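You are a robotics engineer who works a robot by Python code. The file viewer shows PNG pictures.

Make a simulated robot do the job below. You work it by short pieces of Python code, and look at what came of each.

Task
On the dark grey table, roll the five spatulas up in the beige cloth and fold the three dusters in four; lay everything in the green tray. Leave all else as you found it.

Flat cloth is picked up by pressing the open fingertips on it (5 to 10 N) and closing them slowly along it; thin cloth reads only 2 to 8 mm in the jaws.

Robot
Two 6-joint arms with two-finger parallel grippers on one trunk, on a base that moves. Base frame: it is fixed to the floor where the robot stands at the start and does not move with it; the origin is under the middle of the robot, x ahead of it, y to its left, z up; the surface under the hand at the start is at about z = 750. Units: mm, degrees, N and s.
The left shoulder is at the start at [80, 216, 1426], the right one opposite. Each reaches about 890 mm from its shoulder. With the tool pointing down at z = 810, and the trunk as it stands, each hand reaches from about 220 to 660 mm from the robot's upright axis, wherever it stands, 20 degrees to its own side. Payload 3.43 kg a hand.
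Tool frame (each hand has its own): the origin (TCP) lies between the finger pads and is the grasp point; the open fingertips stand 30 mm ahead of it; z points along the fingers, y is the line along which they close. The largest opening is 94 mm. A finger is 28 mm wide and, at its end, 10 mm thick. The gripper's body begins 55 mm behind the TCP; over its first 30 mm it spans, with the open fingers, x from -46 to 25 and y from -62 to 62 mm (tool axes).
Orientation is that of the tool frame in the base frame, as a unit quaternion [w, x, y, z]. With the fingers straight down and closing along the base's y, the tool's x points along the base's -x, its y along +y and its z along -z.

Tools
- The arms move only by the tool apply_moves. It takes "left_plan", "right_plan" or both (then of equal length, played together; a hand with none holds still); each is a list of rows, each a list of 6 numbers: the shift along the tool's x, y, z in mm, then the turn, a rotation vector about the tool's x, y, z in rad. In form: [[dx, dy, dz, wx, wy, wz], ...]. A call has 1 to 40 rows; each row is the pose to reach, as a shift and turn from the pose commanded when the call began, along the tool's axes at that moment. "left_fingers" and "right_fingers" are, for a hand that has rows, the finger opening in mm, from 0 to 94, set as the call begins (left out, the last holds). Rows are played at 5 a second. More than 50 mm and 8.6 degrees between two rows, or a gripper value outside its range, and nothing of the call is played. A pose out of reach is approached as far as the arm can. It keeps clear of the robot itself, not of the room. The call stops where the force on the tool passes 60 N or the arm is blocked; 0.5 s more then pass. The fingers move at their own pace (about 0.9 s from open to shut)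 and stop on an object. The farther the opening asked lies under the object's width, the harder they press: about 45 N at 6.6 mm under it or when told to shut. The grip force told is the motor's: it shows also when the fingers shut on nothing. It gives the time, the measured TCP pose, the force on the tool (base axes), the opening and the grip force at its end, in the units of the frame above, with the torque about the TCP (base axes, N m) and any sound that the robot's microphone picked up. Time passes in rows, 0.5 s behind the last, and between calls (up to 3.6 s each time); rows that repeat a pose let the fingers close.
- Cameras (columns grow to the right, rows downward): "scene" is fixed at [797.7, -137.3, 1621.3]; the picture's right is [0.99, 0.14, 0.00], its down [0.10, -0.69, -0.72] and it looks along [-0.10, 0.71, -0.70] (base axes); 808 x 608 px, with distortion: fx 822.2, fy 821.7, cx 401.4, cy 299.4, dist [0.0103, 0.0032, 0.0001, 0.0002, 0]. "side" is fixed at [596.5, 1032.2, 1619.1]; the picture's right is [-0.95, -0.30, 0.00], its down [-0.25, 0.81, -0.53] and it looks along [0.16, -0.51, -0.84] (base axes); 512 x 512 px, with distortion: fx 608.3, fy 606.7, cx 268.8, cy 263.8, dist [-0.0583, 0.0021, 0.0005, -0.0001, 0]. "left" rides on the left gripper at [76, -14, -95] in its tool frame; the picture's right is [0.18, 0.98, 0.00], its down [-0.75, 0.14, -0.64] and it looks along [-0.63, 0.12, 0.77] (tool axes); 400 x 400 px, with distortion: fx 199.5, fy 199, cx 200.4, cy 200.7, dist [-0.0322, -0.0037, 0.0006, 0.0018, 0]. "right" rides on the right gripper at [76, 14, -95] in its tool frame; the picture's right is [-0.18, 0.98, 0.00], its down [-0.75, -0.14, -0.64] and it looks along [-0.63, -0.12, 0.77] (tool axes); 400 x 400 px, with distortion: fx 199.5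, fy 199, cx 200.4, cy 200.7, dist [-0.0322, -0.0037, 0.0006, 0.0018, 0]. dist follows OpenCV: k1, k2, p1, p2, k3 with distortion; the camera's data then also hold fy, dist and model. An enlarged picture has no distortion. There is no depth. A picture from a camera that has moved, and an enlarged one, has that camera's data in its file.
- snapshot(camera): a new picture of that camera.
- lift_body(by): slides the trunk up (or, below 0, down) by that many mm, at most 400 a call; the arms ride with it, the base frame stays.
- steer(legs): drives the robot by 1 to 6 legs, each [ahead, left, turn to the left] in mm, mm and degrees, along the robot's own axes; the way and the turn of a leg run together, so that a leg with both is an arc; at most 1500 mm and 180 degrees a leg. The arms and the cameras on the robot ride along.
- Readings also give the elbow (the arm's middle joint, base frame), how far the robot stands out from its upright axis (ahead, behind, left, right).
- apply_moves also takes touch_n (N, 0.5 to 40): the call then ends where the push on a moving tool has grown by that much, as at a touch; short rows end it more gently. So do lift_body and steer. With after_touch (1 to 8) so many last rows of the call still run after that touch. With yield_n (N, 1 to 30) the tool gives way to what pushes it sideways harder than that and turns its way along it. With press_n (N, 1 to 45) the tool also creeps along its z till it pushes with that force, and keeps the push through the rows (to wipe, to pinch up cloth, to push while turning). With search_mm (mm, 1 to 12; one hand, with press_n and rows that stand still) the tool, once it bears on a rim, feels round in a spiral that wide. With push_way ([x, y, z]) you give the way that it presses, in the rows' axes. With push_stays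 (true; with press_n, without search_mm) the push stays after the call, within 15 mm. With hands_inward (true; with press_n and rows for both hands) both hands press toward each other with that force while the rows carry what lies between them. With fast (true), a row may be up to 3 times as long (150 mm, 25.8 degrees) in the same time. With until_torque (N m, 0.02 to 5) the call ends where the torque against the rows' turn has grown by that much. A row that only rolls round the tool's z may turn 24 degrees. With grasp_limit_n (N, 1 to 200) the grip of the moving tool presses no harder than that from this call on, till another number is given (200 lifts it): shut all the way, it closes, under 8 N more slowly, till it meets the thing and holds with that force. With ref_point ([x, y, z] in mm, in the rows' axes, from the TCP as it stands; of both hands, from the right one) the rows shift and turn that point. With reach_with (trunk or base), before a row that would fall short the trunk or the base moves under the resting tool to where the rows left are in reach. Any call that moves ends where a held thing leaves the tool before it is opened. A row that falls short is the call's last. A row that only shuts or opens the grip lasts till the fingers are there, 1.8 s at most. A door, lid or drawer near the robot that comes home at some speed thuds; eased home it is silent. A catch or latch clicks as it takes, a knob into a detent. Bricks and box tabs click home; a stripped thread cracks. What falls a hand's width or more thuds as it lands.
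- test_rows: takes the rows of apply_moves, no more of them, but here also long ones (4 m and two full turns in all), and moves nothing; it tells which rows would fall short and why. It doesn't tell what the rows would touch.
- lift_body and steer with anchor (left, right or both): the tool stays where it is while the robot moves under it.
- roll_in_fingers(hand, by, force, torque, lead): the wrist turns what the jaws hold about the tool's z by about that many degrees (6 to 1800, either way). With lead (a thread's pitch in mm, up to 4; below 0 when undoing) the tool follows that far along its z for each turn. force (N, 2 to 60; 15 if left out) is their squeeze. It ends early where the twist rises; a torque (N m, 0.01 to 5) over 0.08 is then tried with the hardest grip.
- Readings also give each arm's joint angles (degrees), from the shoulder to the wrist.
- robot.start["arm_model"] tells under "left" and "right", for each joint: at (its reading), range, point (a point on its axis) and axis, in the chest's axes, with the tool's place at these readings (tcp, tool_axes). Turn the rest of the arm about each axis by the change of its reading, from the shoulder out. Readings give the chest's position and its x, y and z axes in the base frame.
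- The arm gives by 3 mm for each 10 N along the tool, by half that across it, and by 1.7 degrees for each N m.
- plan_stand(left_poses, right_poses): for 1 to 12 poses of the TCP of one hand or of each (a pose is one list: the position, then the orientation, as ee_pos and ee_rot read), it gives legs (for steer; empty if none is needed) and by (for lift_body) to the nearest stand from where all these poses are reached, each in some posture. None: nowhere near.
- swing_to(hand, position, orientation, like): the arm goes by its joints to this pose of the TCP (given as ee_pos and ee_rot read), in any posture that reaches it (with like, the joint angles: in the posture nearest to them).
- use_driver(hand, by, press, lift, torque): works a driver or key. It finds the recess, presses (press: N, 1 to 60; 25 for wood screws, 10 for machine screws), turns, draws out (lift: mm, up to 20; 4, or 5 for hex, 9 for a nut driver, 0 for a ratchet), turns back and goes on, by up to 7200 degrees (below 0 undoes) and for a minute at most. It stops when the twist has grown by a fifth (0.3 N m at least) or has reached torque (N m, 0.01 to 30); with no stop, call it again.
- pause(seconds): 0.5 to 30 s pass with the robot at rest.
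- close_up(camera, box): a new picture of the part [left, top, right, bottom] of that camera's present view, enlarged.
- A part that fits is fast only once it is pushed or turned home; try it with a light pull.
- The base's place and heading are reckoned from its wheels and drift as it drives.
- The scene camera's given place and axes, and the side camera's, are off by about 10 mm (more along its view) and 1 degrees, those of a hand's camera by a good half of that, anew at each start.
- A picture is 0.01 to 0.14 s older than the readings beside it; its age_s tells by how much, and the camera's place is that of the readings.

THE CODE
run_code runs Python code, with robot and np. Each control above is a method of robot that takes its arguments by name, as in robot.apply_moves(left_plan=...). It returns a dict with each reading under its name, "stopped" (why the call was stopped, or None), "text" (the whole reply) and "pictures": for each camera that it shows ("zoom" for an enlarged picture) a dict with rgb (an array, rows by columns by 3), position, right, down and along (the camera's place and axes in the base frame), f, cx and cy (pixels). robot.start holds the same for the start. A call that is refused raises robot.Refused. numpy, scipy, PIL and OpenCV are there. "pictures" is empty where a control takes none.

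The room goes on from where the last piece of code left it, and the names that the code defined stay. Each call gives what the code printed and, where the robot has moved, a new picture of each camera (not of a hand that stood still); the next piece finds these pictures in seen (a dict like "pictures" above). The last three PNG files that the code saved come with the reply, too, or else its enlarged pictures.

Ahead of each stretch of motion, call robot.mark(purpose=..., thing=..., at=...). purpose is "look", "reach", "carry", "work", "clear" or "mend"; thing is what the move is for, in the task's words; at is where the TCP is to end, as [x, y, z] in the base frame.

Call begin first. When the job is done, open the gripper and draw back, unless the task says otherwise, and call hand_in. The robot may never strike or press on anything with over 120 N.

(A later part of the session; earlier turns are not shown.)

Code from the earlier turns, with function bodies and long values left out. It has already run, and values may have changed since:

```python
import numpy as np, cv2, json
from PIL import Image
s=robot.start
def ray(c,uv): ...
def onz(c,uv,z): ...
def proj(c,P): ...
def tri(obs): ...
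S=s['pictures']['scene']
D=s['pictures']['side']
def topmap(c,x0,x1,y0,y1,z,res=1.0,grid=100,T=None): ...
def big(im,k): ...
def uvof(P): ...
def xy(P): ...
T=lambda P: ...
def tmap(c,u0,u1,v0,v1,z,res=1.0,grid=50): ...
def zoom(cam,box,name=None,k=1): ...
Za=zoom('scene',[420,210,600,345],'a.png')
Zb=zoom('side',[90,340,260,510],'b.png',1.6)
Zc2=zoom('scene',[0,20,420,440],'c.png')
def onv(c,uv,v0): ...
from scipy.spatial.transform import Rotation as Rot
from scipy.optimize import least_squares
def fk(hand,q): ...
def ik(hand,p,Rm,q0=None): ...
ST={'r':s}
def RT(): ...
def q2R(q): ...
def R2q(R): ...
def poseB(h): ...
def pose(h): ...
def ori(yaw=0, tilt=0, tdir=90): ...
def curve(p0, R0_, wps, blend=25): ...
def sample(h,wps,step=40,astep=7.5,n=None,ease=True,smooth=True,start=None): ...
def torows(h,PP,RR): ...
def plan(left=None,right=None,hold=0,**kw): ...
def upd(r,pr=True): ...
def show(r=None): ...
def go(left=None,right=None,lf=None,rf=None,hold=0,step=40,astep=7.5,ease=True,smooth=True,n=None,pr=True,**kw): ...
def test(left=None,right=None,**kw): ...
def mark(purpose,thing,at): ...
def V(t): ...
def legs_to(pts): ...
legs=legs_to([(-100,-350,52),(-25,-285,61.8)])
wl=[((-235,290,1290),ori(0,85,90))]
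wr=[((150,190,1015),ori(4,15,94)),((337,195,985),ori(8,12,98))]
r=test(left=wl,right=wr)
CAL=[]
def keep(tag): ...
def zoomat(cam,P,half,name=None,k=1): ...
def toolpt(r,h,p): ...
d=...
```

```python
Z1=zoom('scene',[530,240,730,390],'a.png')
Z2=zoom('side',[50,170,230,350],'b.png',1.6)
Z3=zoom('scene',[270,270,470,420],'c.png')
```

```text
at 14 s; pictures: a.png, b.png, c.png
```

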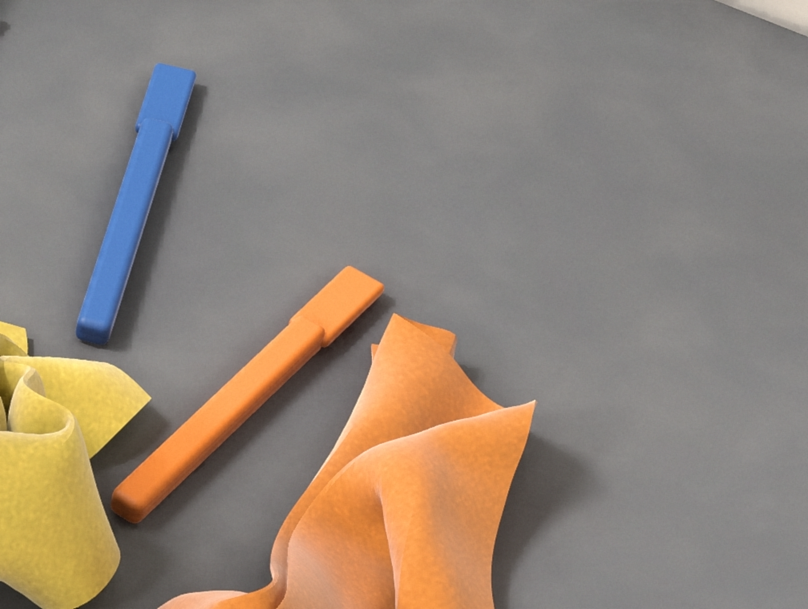

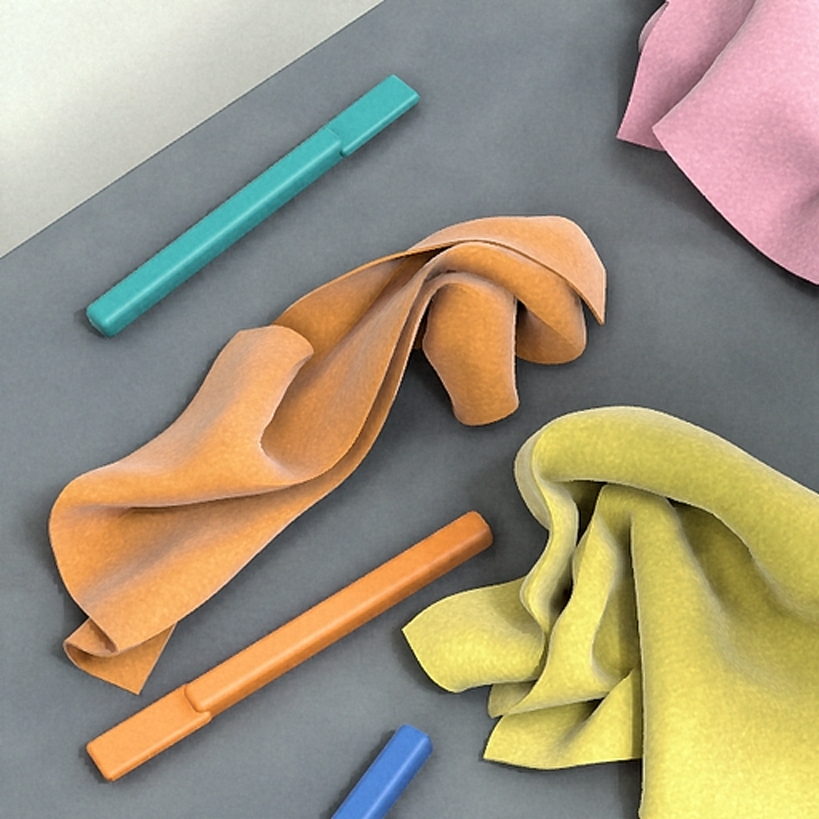

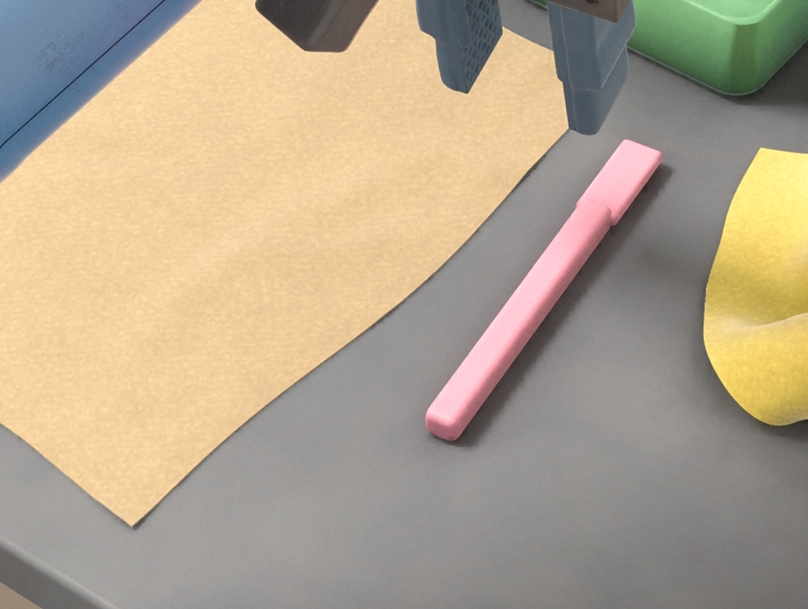

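```python
Z4=zoom('side',[210,260,400,450],'a.png',1.6)
Z5=zoom('scene',[540,370,740,520],'b.png')
Z6=zoom('right',[0,100,260,300],'c.png',2.2)
```

```text
at 14 s; pictures: a.png, b.png, c.png
```

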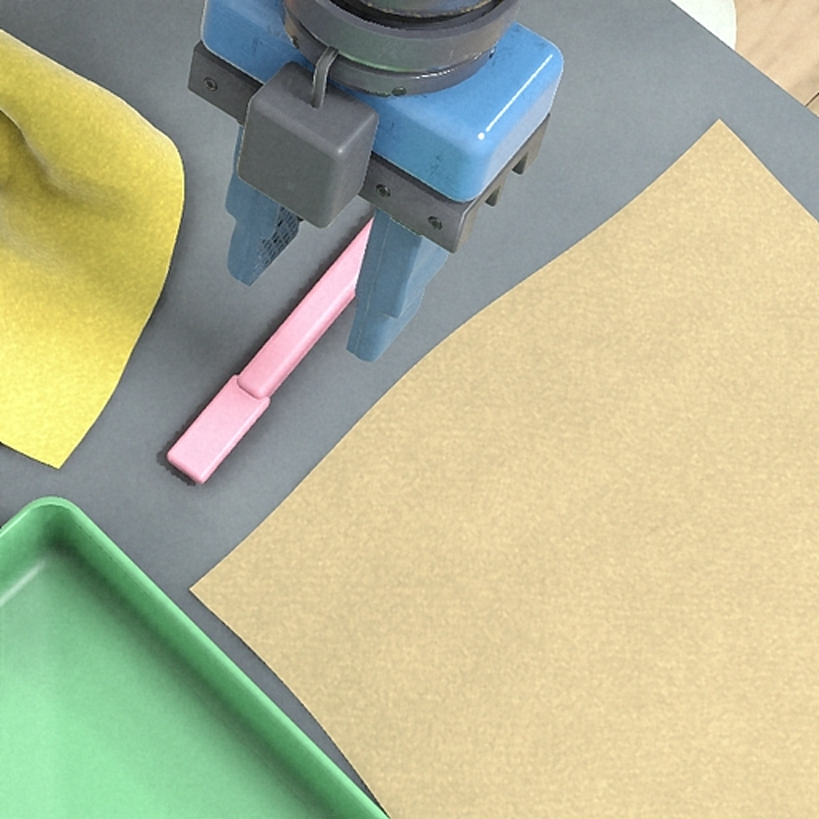

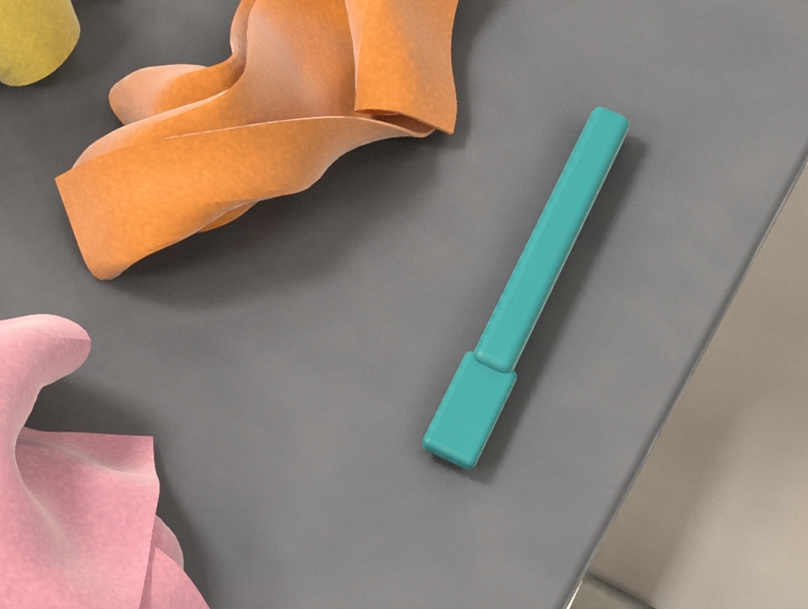

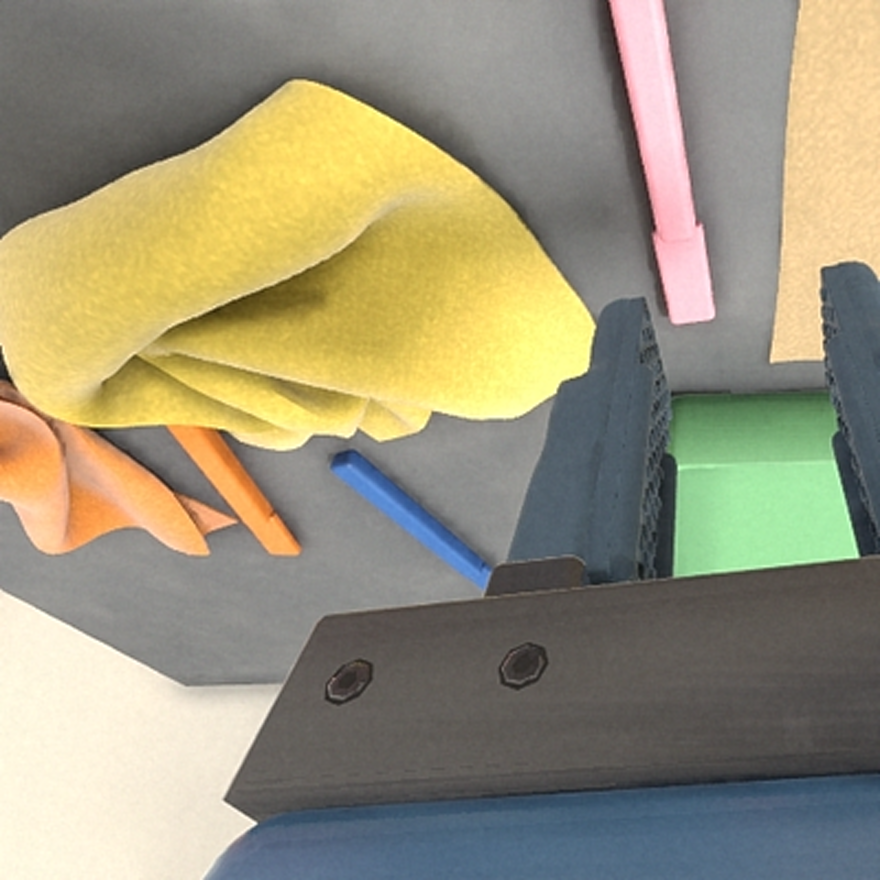

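```python
COR={c:np.zeros(6) for c in ('scene','side','right','left')}
def fix(c,name,x=None):
    x=COR[name] if x is None else x
    Rm=np.stack([c['right'],c['down'],c['along']],1)
    U,_,Vt=np.linalg.svd(Rm);Rm=U@Vt
    Rn=Rm@Rot.from_rotvec(np.radians(x[3:])).as_matrix()
    d=dict(c);d['position']=np.array(c['position'])+Rm@x[:3];d['right'],d['down'],d['along']=Rn.T
    return d
def un(p,k): return ((p[0]+.5)/k-.5,(p[1]+.5)/k-.5)
Hh=CAL[0]['pics']['right'];Hl=CAL[1]['pics']['right']
KN=[] # (name,cam,uv,P,sigma_px)
for d,sc,sd in ((CAL[0],[(286,316),(445,368),(341,224)],[(430,688),(204,548),(314,434)]),(CAL[1],[(291,309),(442,361),(343,218)],[(425,665),(222,533),(324,427)])):
    for t,uv in zip([(14,18,30),(14,-18,30),(-14,18,30)],sc): KN.append(('scene',d['zs'],uv,toolpt(d['r'],'right',t)[0],4))
    for t,uv in zip([(-14,18,30),(-14,-18,30),(14,-18,30)],sd): KN.append(('side',d['zd'],un(uv,1.5),toolpt(d['r'],'right',t)[0],4))
for t,uv in zip([(14,18,30),(14,-18,30)],[(822,268),(644,298)]): KN.append(('right',Z6,un(uv,2.2),toolpt(CAL[1]['r'],'right',t)[0],1.2))
FE={ # name:(height over table or None,[(cam name,cam,uv,sigma)])
'cFR':(1,[('scene',S,(422,290),.8),('side',Z4,un((189,589),1.6),1.5),('right',Hh,un((528,316),2.4),.7),('right',Z6,un((770,362),2.2),1)]),
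'cFL':(1,[('scene',Zc2,(441,294),1.2),('right',Hh,un((904,317),2.4),.7)]),
'cNR':(1,[('scene',Z3,(134,527),2),('side',Z4,un((720,119),1.6),1.5)]),
'tFR':(0,[('scene',S,(810,282),2),('right',Hh,un((153,578),2.4),.8),('right',Z6,un((188,686),2.2),1.2)]),
'pinkb':('b',[('scene',Z3,(643,145),2.5),('side',Z4,un((183,466),1.6),2),('right',Hh,un((481,284),2.4),.7),('right',Z6,un((693,321),2.2),1)]),
'orb':('b',[('scene',Z1,(366,275),2.5),('side',Z2,un((97,762),1.6),2),('right',Hh,un((226,462),2.4),.8),('right',Z6,un((285,554),2.2),1.2)]),
'blueb':('b',[('scene',Za,(689,210),2.5),('side',D,(79.5,414.5),1),]),
'purb':('b',[('scene',Za,(475,139),2.5),('side',Zb,un((146,530),1.6),2)]),
'tealb':('b',[('scene',Z5,(449,450),3),('side',Z2,un((406,86),1.6),2)]),
'ycorner':(None,[('scene',Z3,(761,148),2),('side',Z4,un((60,468),1.6),1.5),('right',Hh,un((434,321),2.4),.7)]),
'ycorner2':(None,[('scene',Z1,(151,399),2),('side',Z2,un((401,629),1.6),1.5)]),
'pcorner':(None,[('scene',Z5,(153,437),2),('side',Z2,un((616,137),1.6),1.5)]),
'ocorner':(None,[('scene',Z5,(55,179),2),('side',Z2,un((604,324),1.6),1.5)]),
}
def BA(KN,FE,ZT=None,cams=('scene','side','right'),pr=True):
    names=list(FE);nc=len(cams)
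    P0=np.array([tri([(fix(c,n),uv) for n,c,uv,_ in FE[k][1]])[0] for k in names])
    x0=np.r_[np.concatenate([COR[c] for c in cams]),770,10,P0.ravel()]
    def f(x,det=False):
        C={c:x[6*i:6*i+6] for i,c in enumerate(cams)};zt,hb=x[6*nc:6*nc+2];P=x[6*nc+2:].reshape(-1,3);r=[];lab=[]
        for n,c,uv,Pw,sg in KN: r+=list((proj(fix(c,n,C[n]),Pw)[0]-uv)/sg);lab+=['K'+n]*2
        for k,p in zip(names,P):
            h,ob=FE[k]
            for n,c,uv,sg in ob: r+=list((proj(fix(c,n,C[n]),p)[0]-uv)/sg);lab+=[k+n]*2
            if h is not None: r.append((p[2]-zt-(hb if h=='b' else h))/0.8);lab.append(k+'h')
        for c in cams:
            k=1 if c in('scene','side') else .6
            r+=list(C[c]/(k*np.array([12,12,20,1.2,1.2,1.2])));lab+=['p'+c]*6
        r.append((hb-10)/2);lab.append('hb')
        if ZT is not None: r.append((zt-ZT)/.5);lab.append('zt')
        return (np.array(r),lab) if det else np.array(r)
    sol=least_squares(f,x0,loss='soft_l1',f_scale=1.5);x=sol.x
    for i,c in enumerate(cams): COR[c]=x[6*i:6*i+6].copy()
    if pr:
        r,lab=f(x,True);print('rms',np.sqrt((r**2).mean()),[(l,round(v,1)) for l,v in zip(lab,r) if abs(v)>1.8])
        print({c:np.round(COR[c],2).tolist() for c in cams},'zt,hb',x[6*nc:6*nc+2])
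        for k,p in zip(names,x[6*nc+2:].reshape(-1,3)): print(k,uvof(p)[0])
    return x[6*nc]
ZT=BA(KN,FE)
```

```text
rms 0.5660690231660758 []
{'scene': [-19.94, 9.37, -6.65, -0.03, 1.25, 0.94], 'side': [-4.8, -16.77, 31.53, -0.06, 0.58, 0.98], 'right': [-10.92, 2.47, 4.0, -0.01, -0.62, -0.93]} zt,hb [779.5   8. ]
cFR [316.  281.8 780.8]
cFL [ 56.9 292.8 780.5]
cNR [303.9  20.8 780.7]
tFR [778.  631.7 779.4]
pinkb [345.8 254.2 787.4]
orb [573.  407.6 787.3]
blueb [468.1 469.7 787.6]
purb [389.9 461.8 787.3]
tealb [722.2 157.8 787.6]
ycorner [377.7 282.4 781.3]
ycorner2 [538.4 307.7 789.9]
pcorner [648.8 115.8 783.1]
ocorner [583.  178.7 790.7]
at 14 s; pictures: none, as the robot has not moved
```

```python
S_raw,D_raw=s['pictures']['scene'],s['pictures']['side']
def refresh():
    global S,D
    S=fix(S_raw,'scene');D=fix(D_raw,'side')
refresh()
a=onz(S,[(135,321),(600,591.5)],ZT);b=onz(D,[(197,127),(512,395)],ZT);print(a,b)
e=b[0,:2]-a[0,:2];TH=np.arctan2(e[1],e[0]);O=a[0,:2].copy();print(np.degrees(TH),O,np.linalg.norm(e))
eu=np.array([np.cos(TH),np.sin(TH)]);ev=np.array([-np.sin(TH),np.cos(TH)])
def U(c,name,uv,z,k=1):
    uv=np.array(uv,float).reshape(-1,2)
    return uvof(onz(fix(c,name),(uv+.5)/k-.5,z))
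def spat():
    SP={}
    for n,(c,h,b) in {'pink':(Z3,(441,417),(643,145)),'purple':(Za,(249,366),(475,139)),'blue':(Za,(597,493),(689,210)),'orange':(Z1,(126,502),(366,275)),'teal':(Z5,(612,110),(449,450))}.items():
        H=U(c,'scene',h,ZT+10)[0];B=U(c,'scene',b,ZT+8)[0]
        SP[n]=((H+B)[:2]/2,np.degrees(np.arctan2(*(B-H)[1::-1])));print(n,H,B,SP[n],np.linalg.norm(B-H))
    return SP
SP=spat()
print('side: ',U(Z2,'side',[(97,320),(482,522),(418,733)],ZT+10,1.6),U(Zb,'side',[(542,183)],ZT+10,1.6))
print('tray bottom',U(Za,'scene',[(170,368),(350,190),(520,10),(0,312),(130,374)],ZT+1))
print('cloth',U(S_raw,'scene',[(168,316),(303,398.5),(422,290),(292,223)],ZT+1))
print('robot',uvof(ST['r']['robot x, y, heading'][:2]),ST['r']['robot x, y, heading'][2]-np.degrees(TH)-90);show()
Image.fromarray(tmap(S,-100,850,-100,750,ZT+4,1,50)).save('a.png')
Image.fromarray(tmap(D,-100,850,-100,750,ZT+4,1,50)).save('b.png')
Image.fromarray(tmap(fix(Hh,'right'),-100,850,-100,750,ZT+4,1,50)).save('c.png')
```

```text
[[313.7 615.8 779.5]
 [946.7 283.5 779.5]] [[968.8 251.2 779.5]
 [361.8 621.9 779.5]]
-29.09942958741939 [313.7 615.8] 749.7424246321892
pink [344.3 118.5 789.5] [325.6 263.6 787.5] (array([335. , 191.1]), np.float64(97.34990749003644)) 146.2887120122047
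purple [364.8 326.2 789.5] [366.9 471.3 787.5] (array([365.8, 398.7]), np.float64(89.14007308078588)) 145.19266882244327
blue [484.  341.1 789.5] [444.6 481.3 787.5] (array([464.3, 411.2]), np.float64(105.68044688222669)) 145.66285453920344
orange [532.2 273.8 789.5] [550.5 420.6 787.5] (array([541.4, 347.2]), np.float64(82.88200268714179)) 147.96589848336194
teal [694.8 321.2 789.5] [703.9 173.5 787.5] (array([699.4, 247.4]), np.float64(-86.5031243815072)) 147.99139877943588
side:  [[694.6 319.8 789.5]
 [531.4 274.7 789.5]
 [483.7 340.3 789.5]] [[364.9 325.3 789.5]]
tray bottom [[339.7 318.5 780.5]
 [341.9 429.8 780.5]
 [340.8 552.4 780.5]
 [279.1 308.  780.5]
 [330.6 308.4 780.5]]
cloth [[ 31.3  33.7 780.5]
 [285.6  31.7 780.5]
 [294.8 290.4 780.5]
 [ 35.9 296.6 780.5]]
robot [[ -34.  -282.9]] -0.8005704125806119
t 14.0 stopped None chest z 1325.9
  left [-256.2  288.8 1190.9] z [-0.02, 1.0, -0.08] y [-1.0, -0.02, 0.0] F [-0.2  2.5  1.6] w 94.1 g 0.0 q [1.1, 5.9, 0.0, 139.1, -0.7, -59.9, 0.4] elb [-251.1 -128.1  969. ]
  right [317.4 203.5 885.4] z [-0.04, 0.21, -0.98] y [-0.99, -0.16, 0.0] F [-1.5  0.3 -0.2] w 36.0 g 0.0 q [20.7, 9.5, 0.0, 107.6, 6.4, -106.6, -28.0] elb [ 214.9 -118.2  975. ]
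at 14 s; pictures: a.png, b.png, c.png
```

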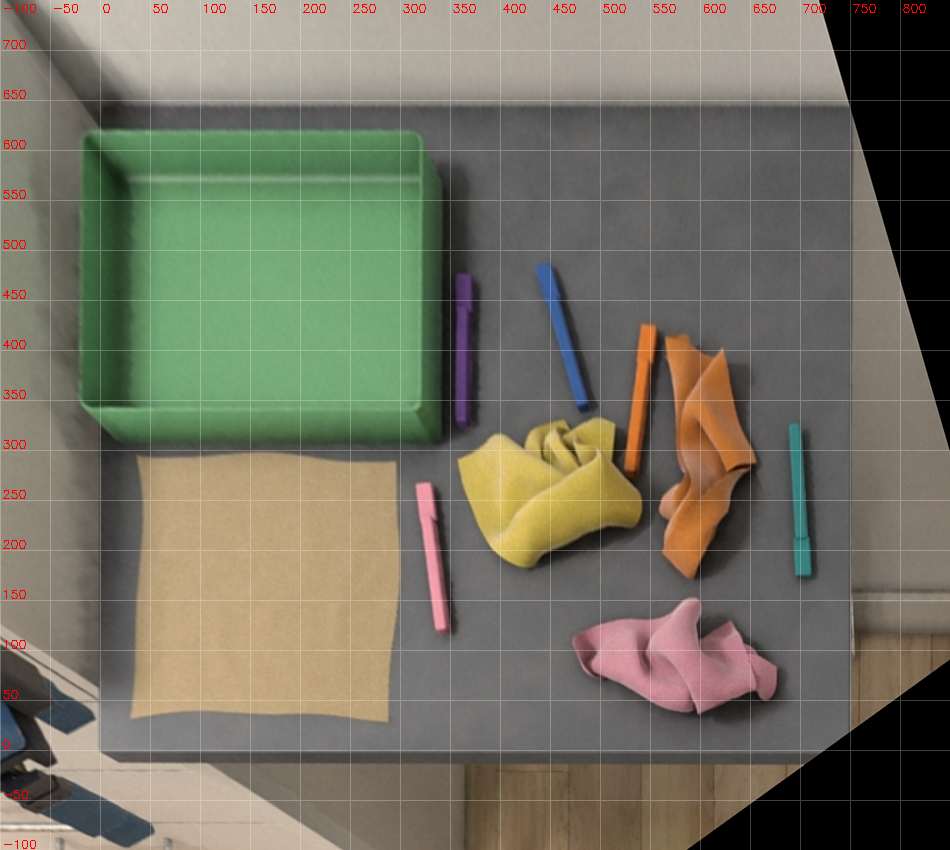

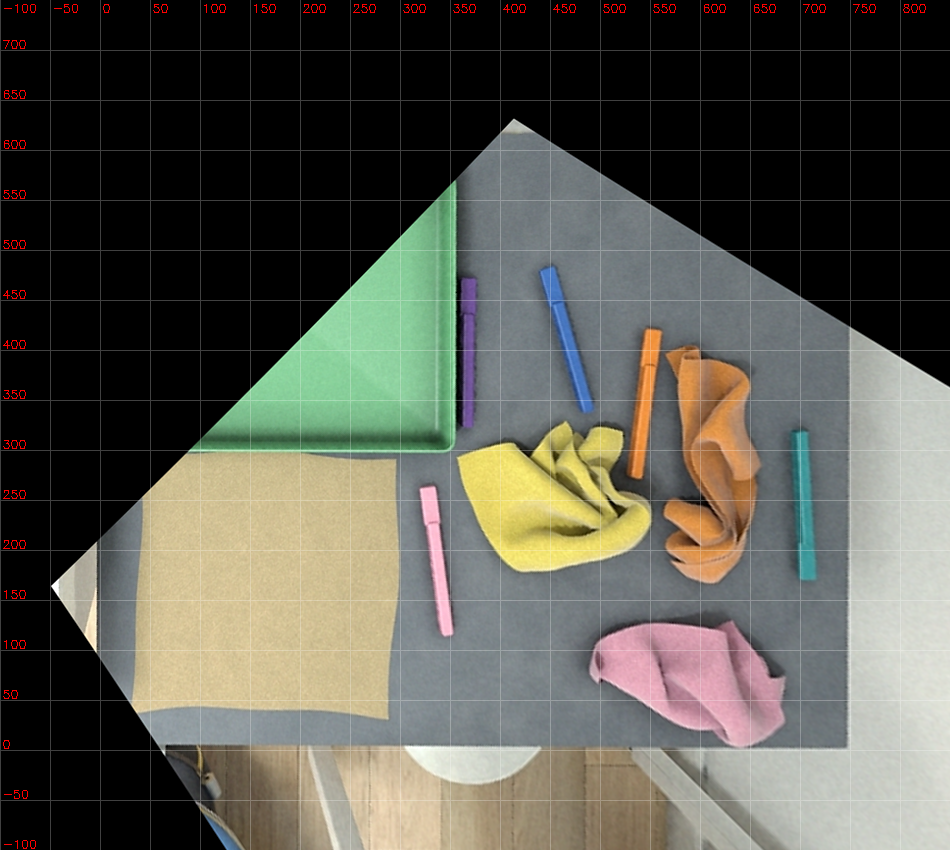

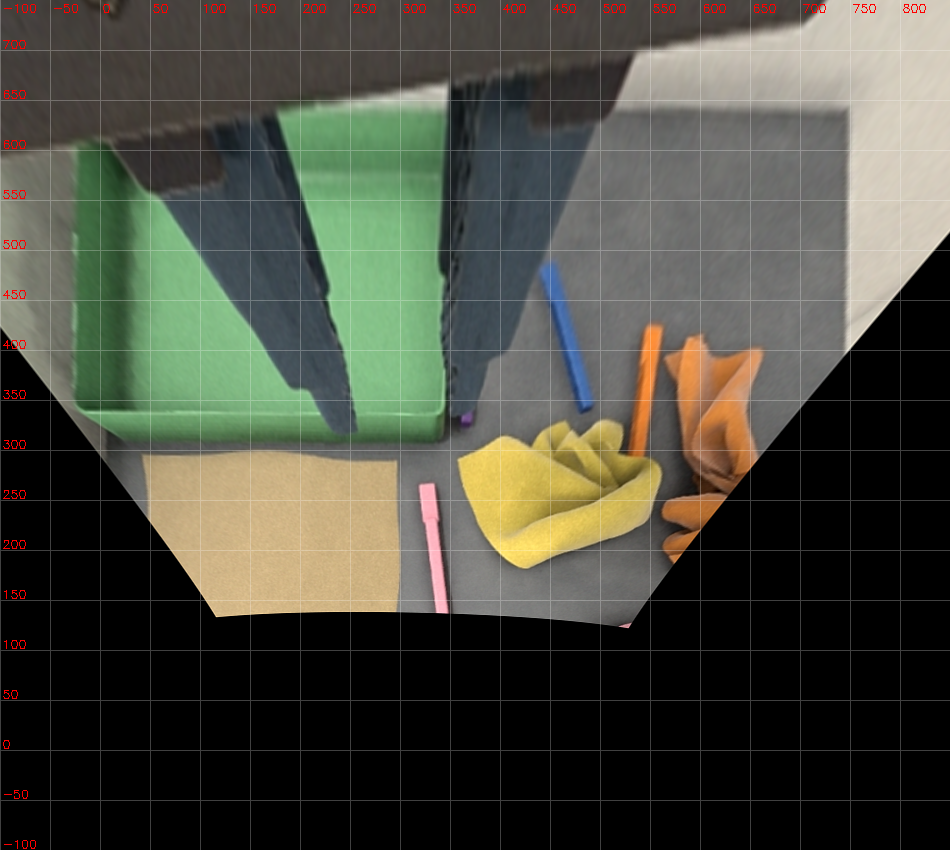

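```python
def tip(u,v,h,R,ahead=30):
    # TCP for fingertip centre over (u,v), lowest fingertip corner h above the table
    low=30*(-R[2,2])+14*abs(R[2,0])
    p=np.array([u,v,0.])-R[:,2]*ahead;p[2]=ZT+h+low
    return p
c,a=SP['pink'];Rg=ori(a-90,0)
pg=tip(c[0],c[1],0,Rg)
w=[(pg+[0,0,35],Rg),(pg+[0,0,9],Rg)]
r=test(right=w)
if 'short' not in r['text']:
    mark('reach','pink spatula',pg)
    go(right=w,rf=32)
    go(right=[(pg+[0,0,-7],Rg)],n=8,ease=False,touch_n=5)
    p,R=pose('right');d=keep('pink');d['zs']=zoomat('scene',p+R[:,2]*20,51,'a.png');d['zd']=zoomat('side',p+R[:,2]*20,43,'b.png',1.5)
```

```text
every row is in reach
t 15.3 stopped None chest z 1325.9
  left [-256.1  288.6 1190.6] z [-0.02, 1.0, -0.09] y [-1.0, -0.02, 0.0] F [-0.3  2.4  0.8] w 94.1 g 0.0 q [1.0, 5.9, 0.0, 139.1, -0.7, -59.8, 0.4] elb [-251.1 -128.1  969. ]
  right [335.  190.4 817.9] z [0.0, 0.0, -1.0] y [-0.99, -0.12, -0.0] F [-0.8  0.9 -0.2] w 32.0 g 0.0 q [20.5, 11.7, 0.0, 92.9, -0.1, -104.5, -28.5] elb [ 220.2 -105.   979. ]
t 17.2 stopped stopped in row 7 (right hand): the force on the tool changed by as much as was asked; the commanded pose now lies on the row's line, as far along as the tool got chest z 1325.9
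  left [-256.3  288.6 1190.3] z [-0.02, 1.0, -0.09] y [-1.0, -0.02, 0.0] F [-0.6  2.3  1. ] w 94.1 g 0.0 q [1.0, 5.8, 0.0, 139.1, -0.7, -59.8, 0.4] elb [-252.  -128.5  969. ]
  right [334.6 190.9 810.1] z [0.0, 0.0, -1.0] y [-0.99, -0.12, -0.0] F [-1.9  1.9  0.5] w 32.0 g 0.0 q [20.5, 11.6, 0.0, 91.7, -0.1, -103.1, -28.4] elb [ 219.3 -105.4  978. ]
at 17 s; pictures: scene, right, side, a.png, b.png
```

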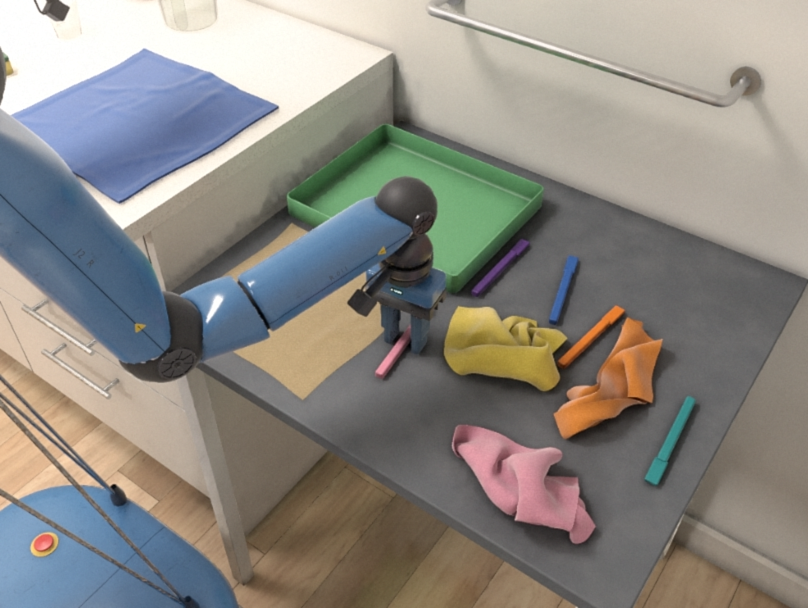

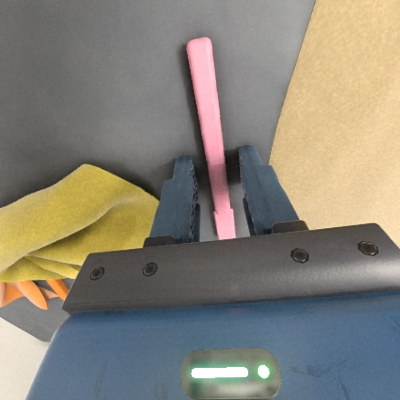

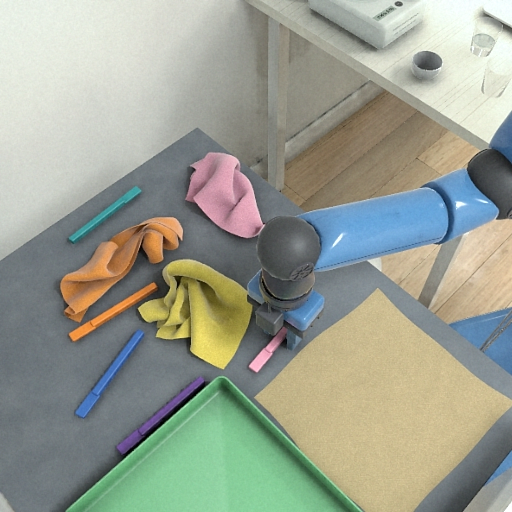

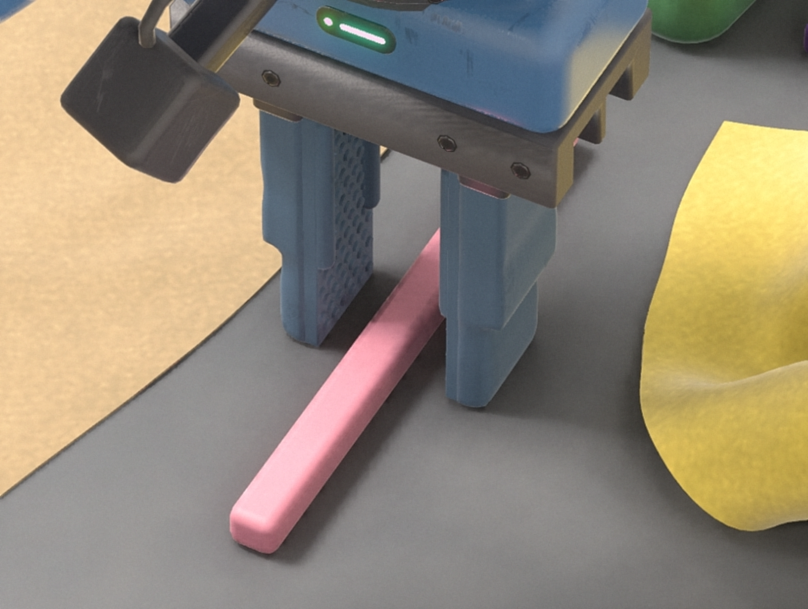

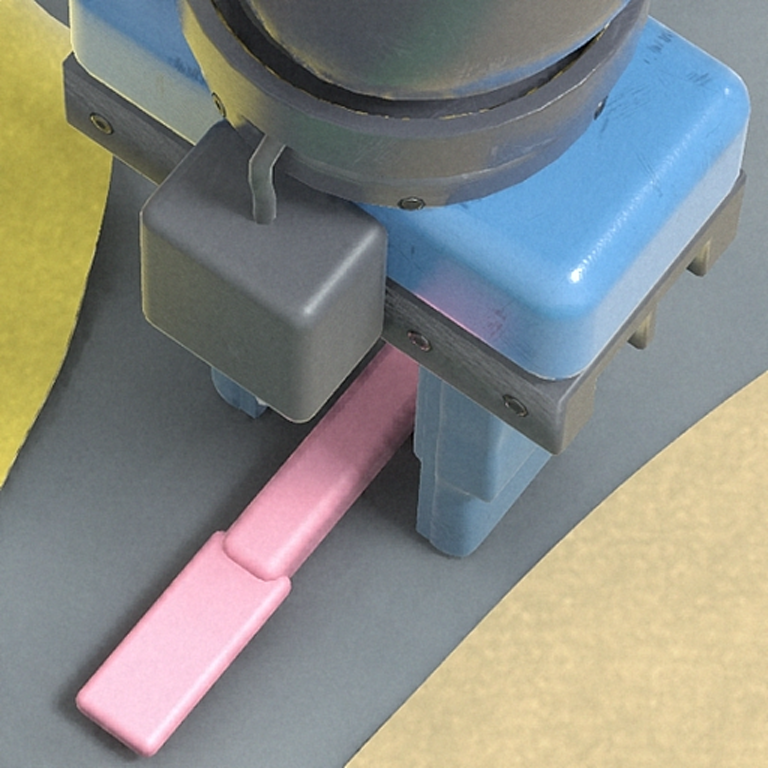

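```python
ZT=780.0
def grip(h,w,dz=0,n=2,**kw):
    p,R=pose(h)
    return go(**{h:[(p+[0,0,dz],R)]},n=1,hold=n-1,**{h[0]+'f':w},**kw)
mark('reach','pink spatula',pose('right')[0])
grip('right',6,dz=1.5,n=4)
p,R=pose('right');Rp=ori(90,0)
pp=tip(162,122,3.5,Rp)
w=[(p+[-8,-3,42],ori(14,0)),((pp+p)/2+[0,0,52],ori(52,0)),(pp+[0,0,28],Rp),(pp,Rp,14)]
r=test(right=w)
if 'short' not in r['text'] and ST['r']['right_grip_width']>8:
    mark('carry','pink spatula',pp)
    go(right=w)
    zoomat('side',[162,122,790],60,'a.png',1.5)
```

```text
t 19.0 stopped None chest z 1325.9
  left [-256.2  288.8 1190.3] z [-0.02, 1.0, -0.09] y [-1.0, -0.02, 0.0] F [-0.6  2.3  1.1] w 94.1 g 0.0 q [1.0, 5.8, 0.0, 139.1, -0.7, -59.8, 0.4] elb [-252.  -128.5  969. ]
  right [335.1 191.7 811.1] z [-0.0, -0.0, -1.0] y [-0.99, -0.13, 0.0] F [-1.9  0.5  1.2] w 10.9 g 27.3 q [20.6, 11.9, 0.0, 91.4, 0.1, -103.5, -28.5] elb [ 220.5 -103.6  979. ]
every row is in reach
t 22.4 stopped None chest z 1325.9
  left [-256.2  288.9 1190.3] z [-0.02, 1.0, -0.09] y [-1.0, -0.02, 0.0] F [-0.6  2.3  1.2] w 94.1 g 0.1 q [1.0, 5.8, 0.0, 139.1, -0.7, -59.8, 0.4] elb [-252.  -128.5  969. ]
  right [161.9 122.1 812.9] z [-0.0, -0.0, -1.0] y [0.0, -1.0, 0.0] F [-1.7  1.4  0.5] w 10.9 g 27.0 q [-3.8, -3.4, 0.0, 110.1, 0.2, -106.9, -86.8] elb [ 179.2 -191.8  962. ]
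at 22 s; pictures: scene, right, side, a.png
```

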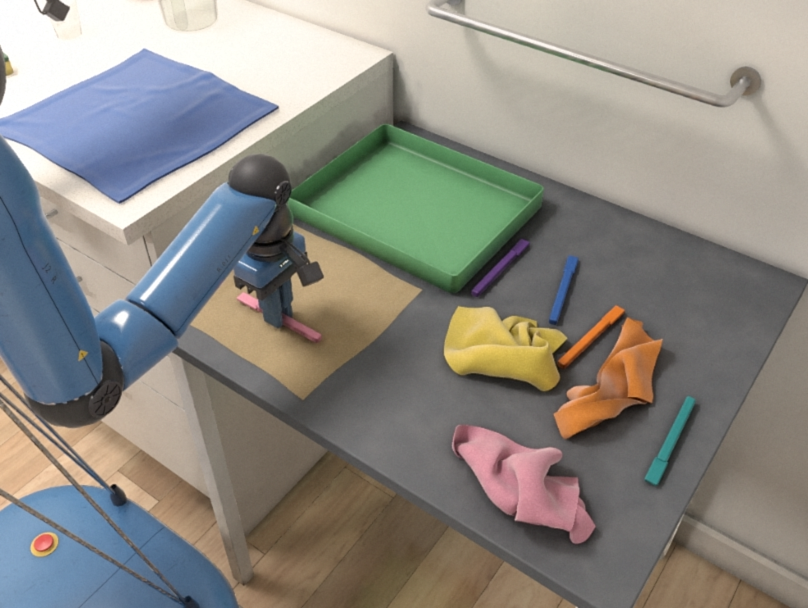

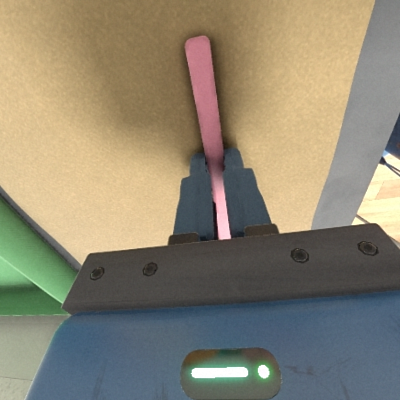

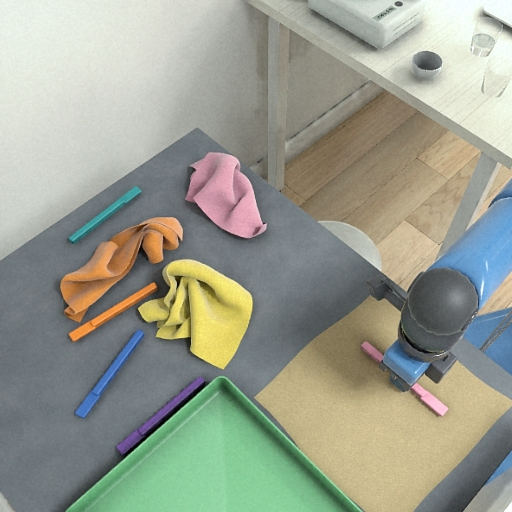

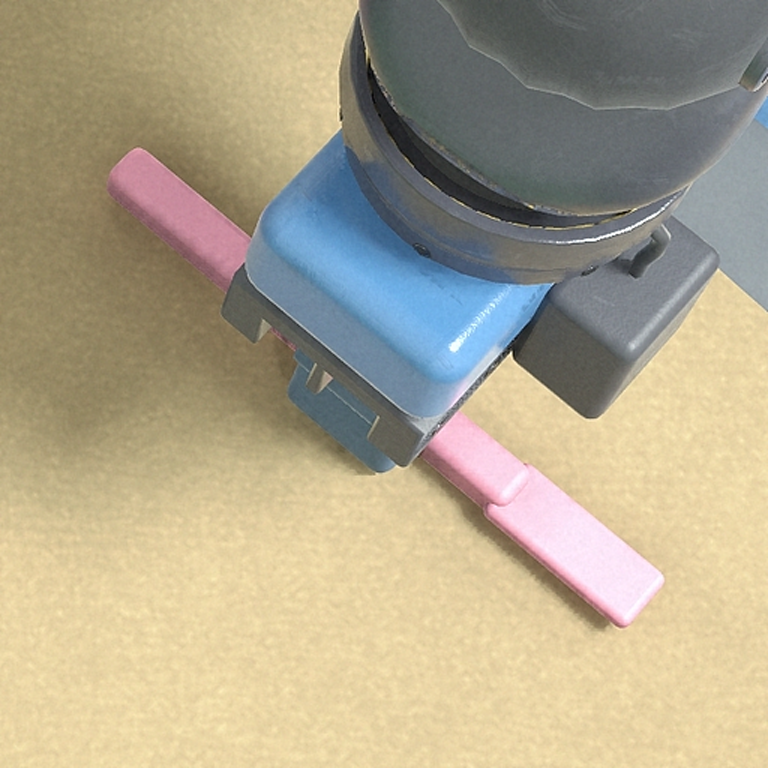

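```python
def orig(yaw,fw,side=0):
    # yaw, then lean along the spatula (fingers toward tool -x), then roll (side>0: fingers toward tool +y, i.e. left)
    return ori(yaw,fw,yaw+90)@Rot.from_euler('x',-side,degrees=True).as_matrix()
Rg=orig(-0.9,15,7);print(Rg[:,2])
def tip2(u,v,h,R,w):
    p=tip(u,v,h,R);p[2]+=abs(R[2,1])*(w/2+8);return p
pg=tip2(369.2,397,1.0,Rg,26)
mark('clear','pink spatula',pose('right')[0])
grip('right',26,n=2)
p,R=pose('right')
w=[(p+[0,5,45],ori(88,6,90)),((270,260,885),ori(45,14,90)),(pg+[0,-8,52],Rg)]
r=test(right=w+[(pg,Rg)])
if 'short' not in r['text']:
    mark('reach','purple spatula',pg)
    go(right=w)
    p,R=pose('right');d=keep('purple');d['zs']=zoomat('scene',p+R[:,2]*40,51,'a.png');d['zr']=zoom('right',[130,20,310,250],'b.png',2)
    c=fix(d['zr'],'right');im=big(c['rgb'],2).copy()
    for P in ([(359.3,326,788),(359.3,435,788)],[(372.3,326,788),(372.3,435,788)],[(342,330,820),(342,450,820)]):
        q=(proj(c,xy(P))+.5)*2-.5;cv2.line(im,tuple(q[0].round().astype(int)),tuple(q[1].round().astype(int)),(255,255,0),1)
    Image.fromarray(im).save('b.png')
```

```text
[-0.1  0.3 -1. ]
t 23.6 stopped None chest z 1325.9
  left [-256.2  288.8 1190.3] z [-0.02, 1.0, -0.09] y [-1.0, -0.02, 0.0] F [-0.5  2.2  1.2] w 94.1 g 0.0 q [1.0, 5.8, 0.0, 139.1, -0.7, -59.8, 0.4] elb [-252.  -128.5  969. ]
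  right [162.2 121.7 813.3] z [0.0, 0.0, -1.0] y [-0.0, -1.0, -0.0] F [-2.5  1.1  0.8] w 25.7 g 0.1 q [-3.9, -3.5, 0.0, 110.3, -0.1, -106.8, -86.8] elb [ 179.7 -192.7  962. ]
every row is in reach
t 27.2 stopped None chest z 1325.9
  left [-256.2  288.8 1190.3] z [-0.02, 1.0, -0.09] y [-1.0, -0.02, 0.0] F [-0.7  2.5  1. ] w 94.1 g 0.0 q [1.0, 5.8, 0.0, 139.1, -0.7, -59.8, 0.4] elb [-252.  -128.5  969. ]
  right [373.1 381.5 867.8] z [-0.12, 0.26, -0.96] y [-0.99, -0.02, 0.12] F [-0.8 -0.8 -0.8] w 25.7 g 0.1 q [21.4, 39.5, 0.0, 56.2, 12.2, -84.5, -22.3] elb [ 277.7   32.3 1070. ]
at 27 s; pictures: scene, right, side, a.png, b.png
```

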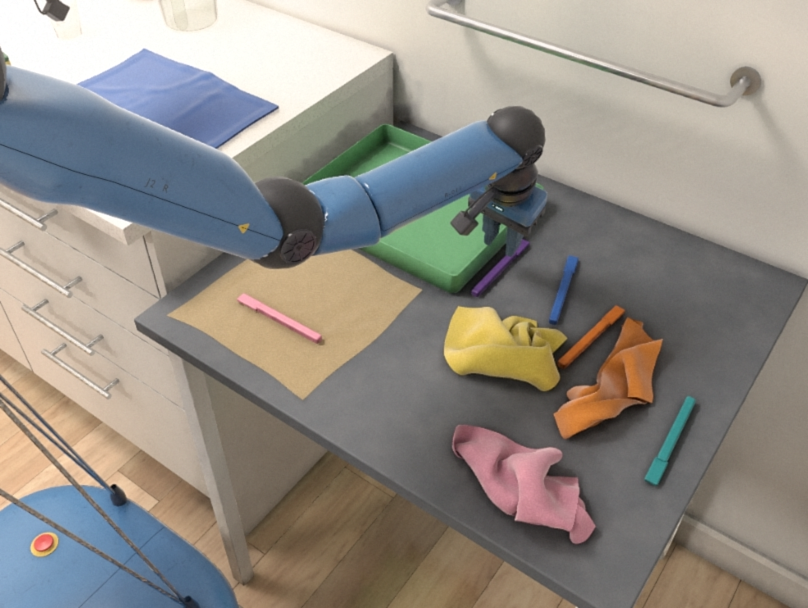

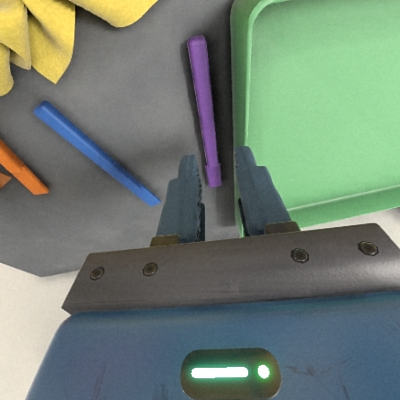

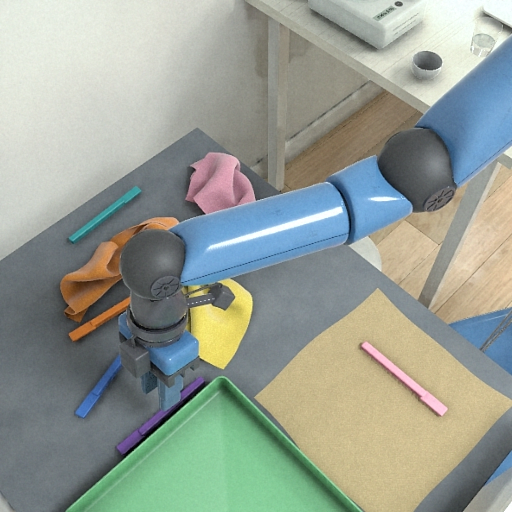

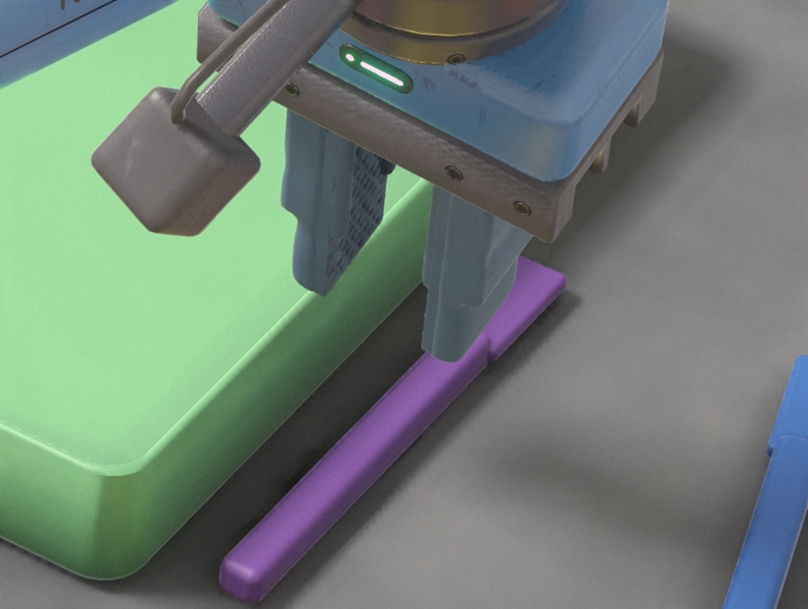

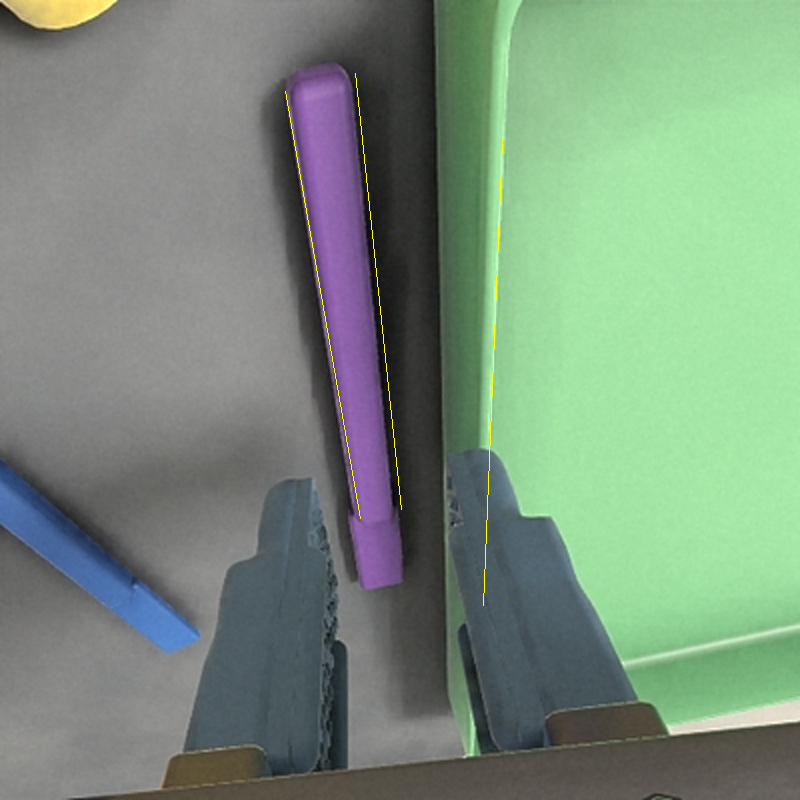

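```python
pg=tip2(370.6,397,1.0,Rg,26)
go(right=[(pg+[0,-1,14],Rg,20),(pg,Rg,8)],touch_n=8)
def grab(name,c):
    grip('right',6,n=4)
    p,R=pose('right')
    ctr=np.array([c[0],c[1],785.]);off=R.T@(ctr-p);off[1]=0
    print('off',off,ST['r']['right_grip_width']);return off
if ST['r']['stopped'] is None:
    off=grab('purple',(370.6,398.7))
    p,R=pose('right');Rp=orig(90,15,0)
    pp=np.array([162,155,787.])-Rp@off
    w=[(p+[4,-6,55],Rg,30),((345,290,885),orig(15,15,0)),((250,200,868),orig(62,15,-4)),(pp+[0,0,30],Rp),(pp,Rp,14)]
    r=test(right=w)
    if 'short' not in r['text'] and ST['r']['right_grip_width']>8:
        mark('carry','purple spatula',pp)
        go(right=w)
        zoomat('scene',[162,140,790],60,'a.png')
```

```text
t 29.7 stopped None chest z 1325.9
  left [-256.2  288.9 1190.2] z [-0.02, 1.0, -0.09] y [-1.0, -0.02, 0.0] F [-0.7  2.6  1.1] w 94.1 g 0.0 q [1.0, 5.8, 0.0, 139.1, -0.7, -59.8, 0.4] elb [-252.  -128.5  969. ]
  right [373.  389.3 816.2] z [-0.11, 0.26, -0.96] y [-0.99, -0.02, 0.11] F [-1.6  0.4 -0.3] w 25.7 g 0.1 q [21.0, 42.7, 0.0, 41.1, 12.3, -72.3, -24.3] elb [ 281.5   45.9 1085. ]
t 31.0 stopped None chest z 1325.9
  left [-256.2  288.8 1190.3] z [-0.02, 1.0, -0.09] y [-1.0, -0.02, 0.0] F [-0.6  2.5  1. ] w 94.1 g 0.0 q [1.0, 5.8, 0.0, 139.1, -0.7, -59.8, 0.4] elb [-252.  -128.5  969. ]
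  right [373.7 388.7 816.2] z [-0.11, 0.26, -0.96] y [-0.99, -0.02, 0.11] F [-1.3 -1.   1.4] w 10.9 g 29.9 q [21.1, 42.6, 0.0, 41.1, 12.3, -72.3, -24.4] elb [ 281.5   45.9 1084. ]
off [-1.5  0.  32.9] 10.9
every row is in reach
t 35.0 stopped None chest z 1325.9
  left [-256.2  288.9 1190.3] z [-0.02, 1.0, -0.09] y [-1.0, -0.02, 0.0] F [-0.8  2.9 -0.3] w 94.1 g 0.1 q [1.0, 5.8, 0.0, 139.1, -0.7, -59.8, 0.4] elb [-252.  -128.5  969. ]
  right [171.3 156.  818. ] z [-0.26, 0.0, -0.97] y [-0.0, -1.0, -0.0] F [-0.7  0.2  0.8] w 10.9 g 30.5 q [6.3, 2.0, 0.0, 103.8, 15.7, -107.0, -92.4] elb [ 186.7 -157.9  965. ]
at 35 s; pictures: scene, right, side, a.png
```

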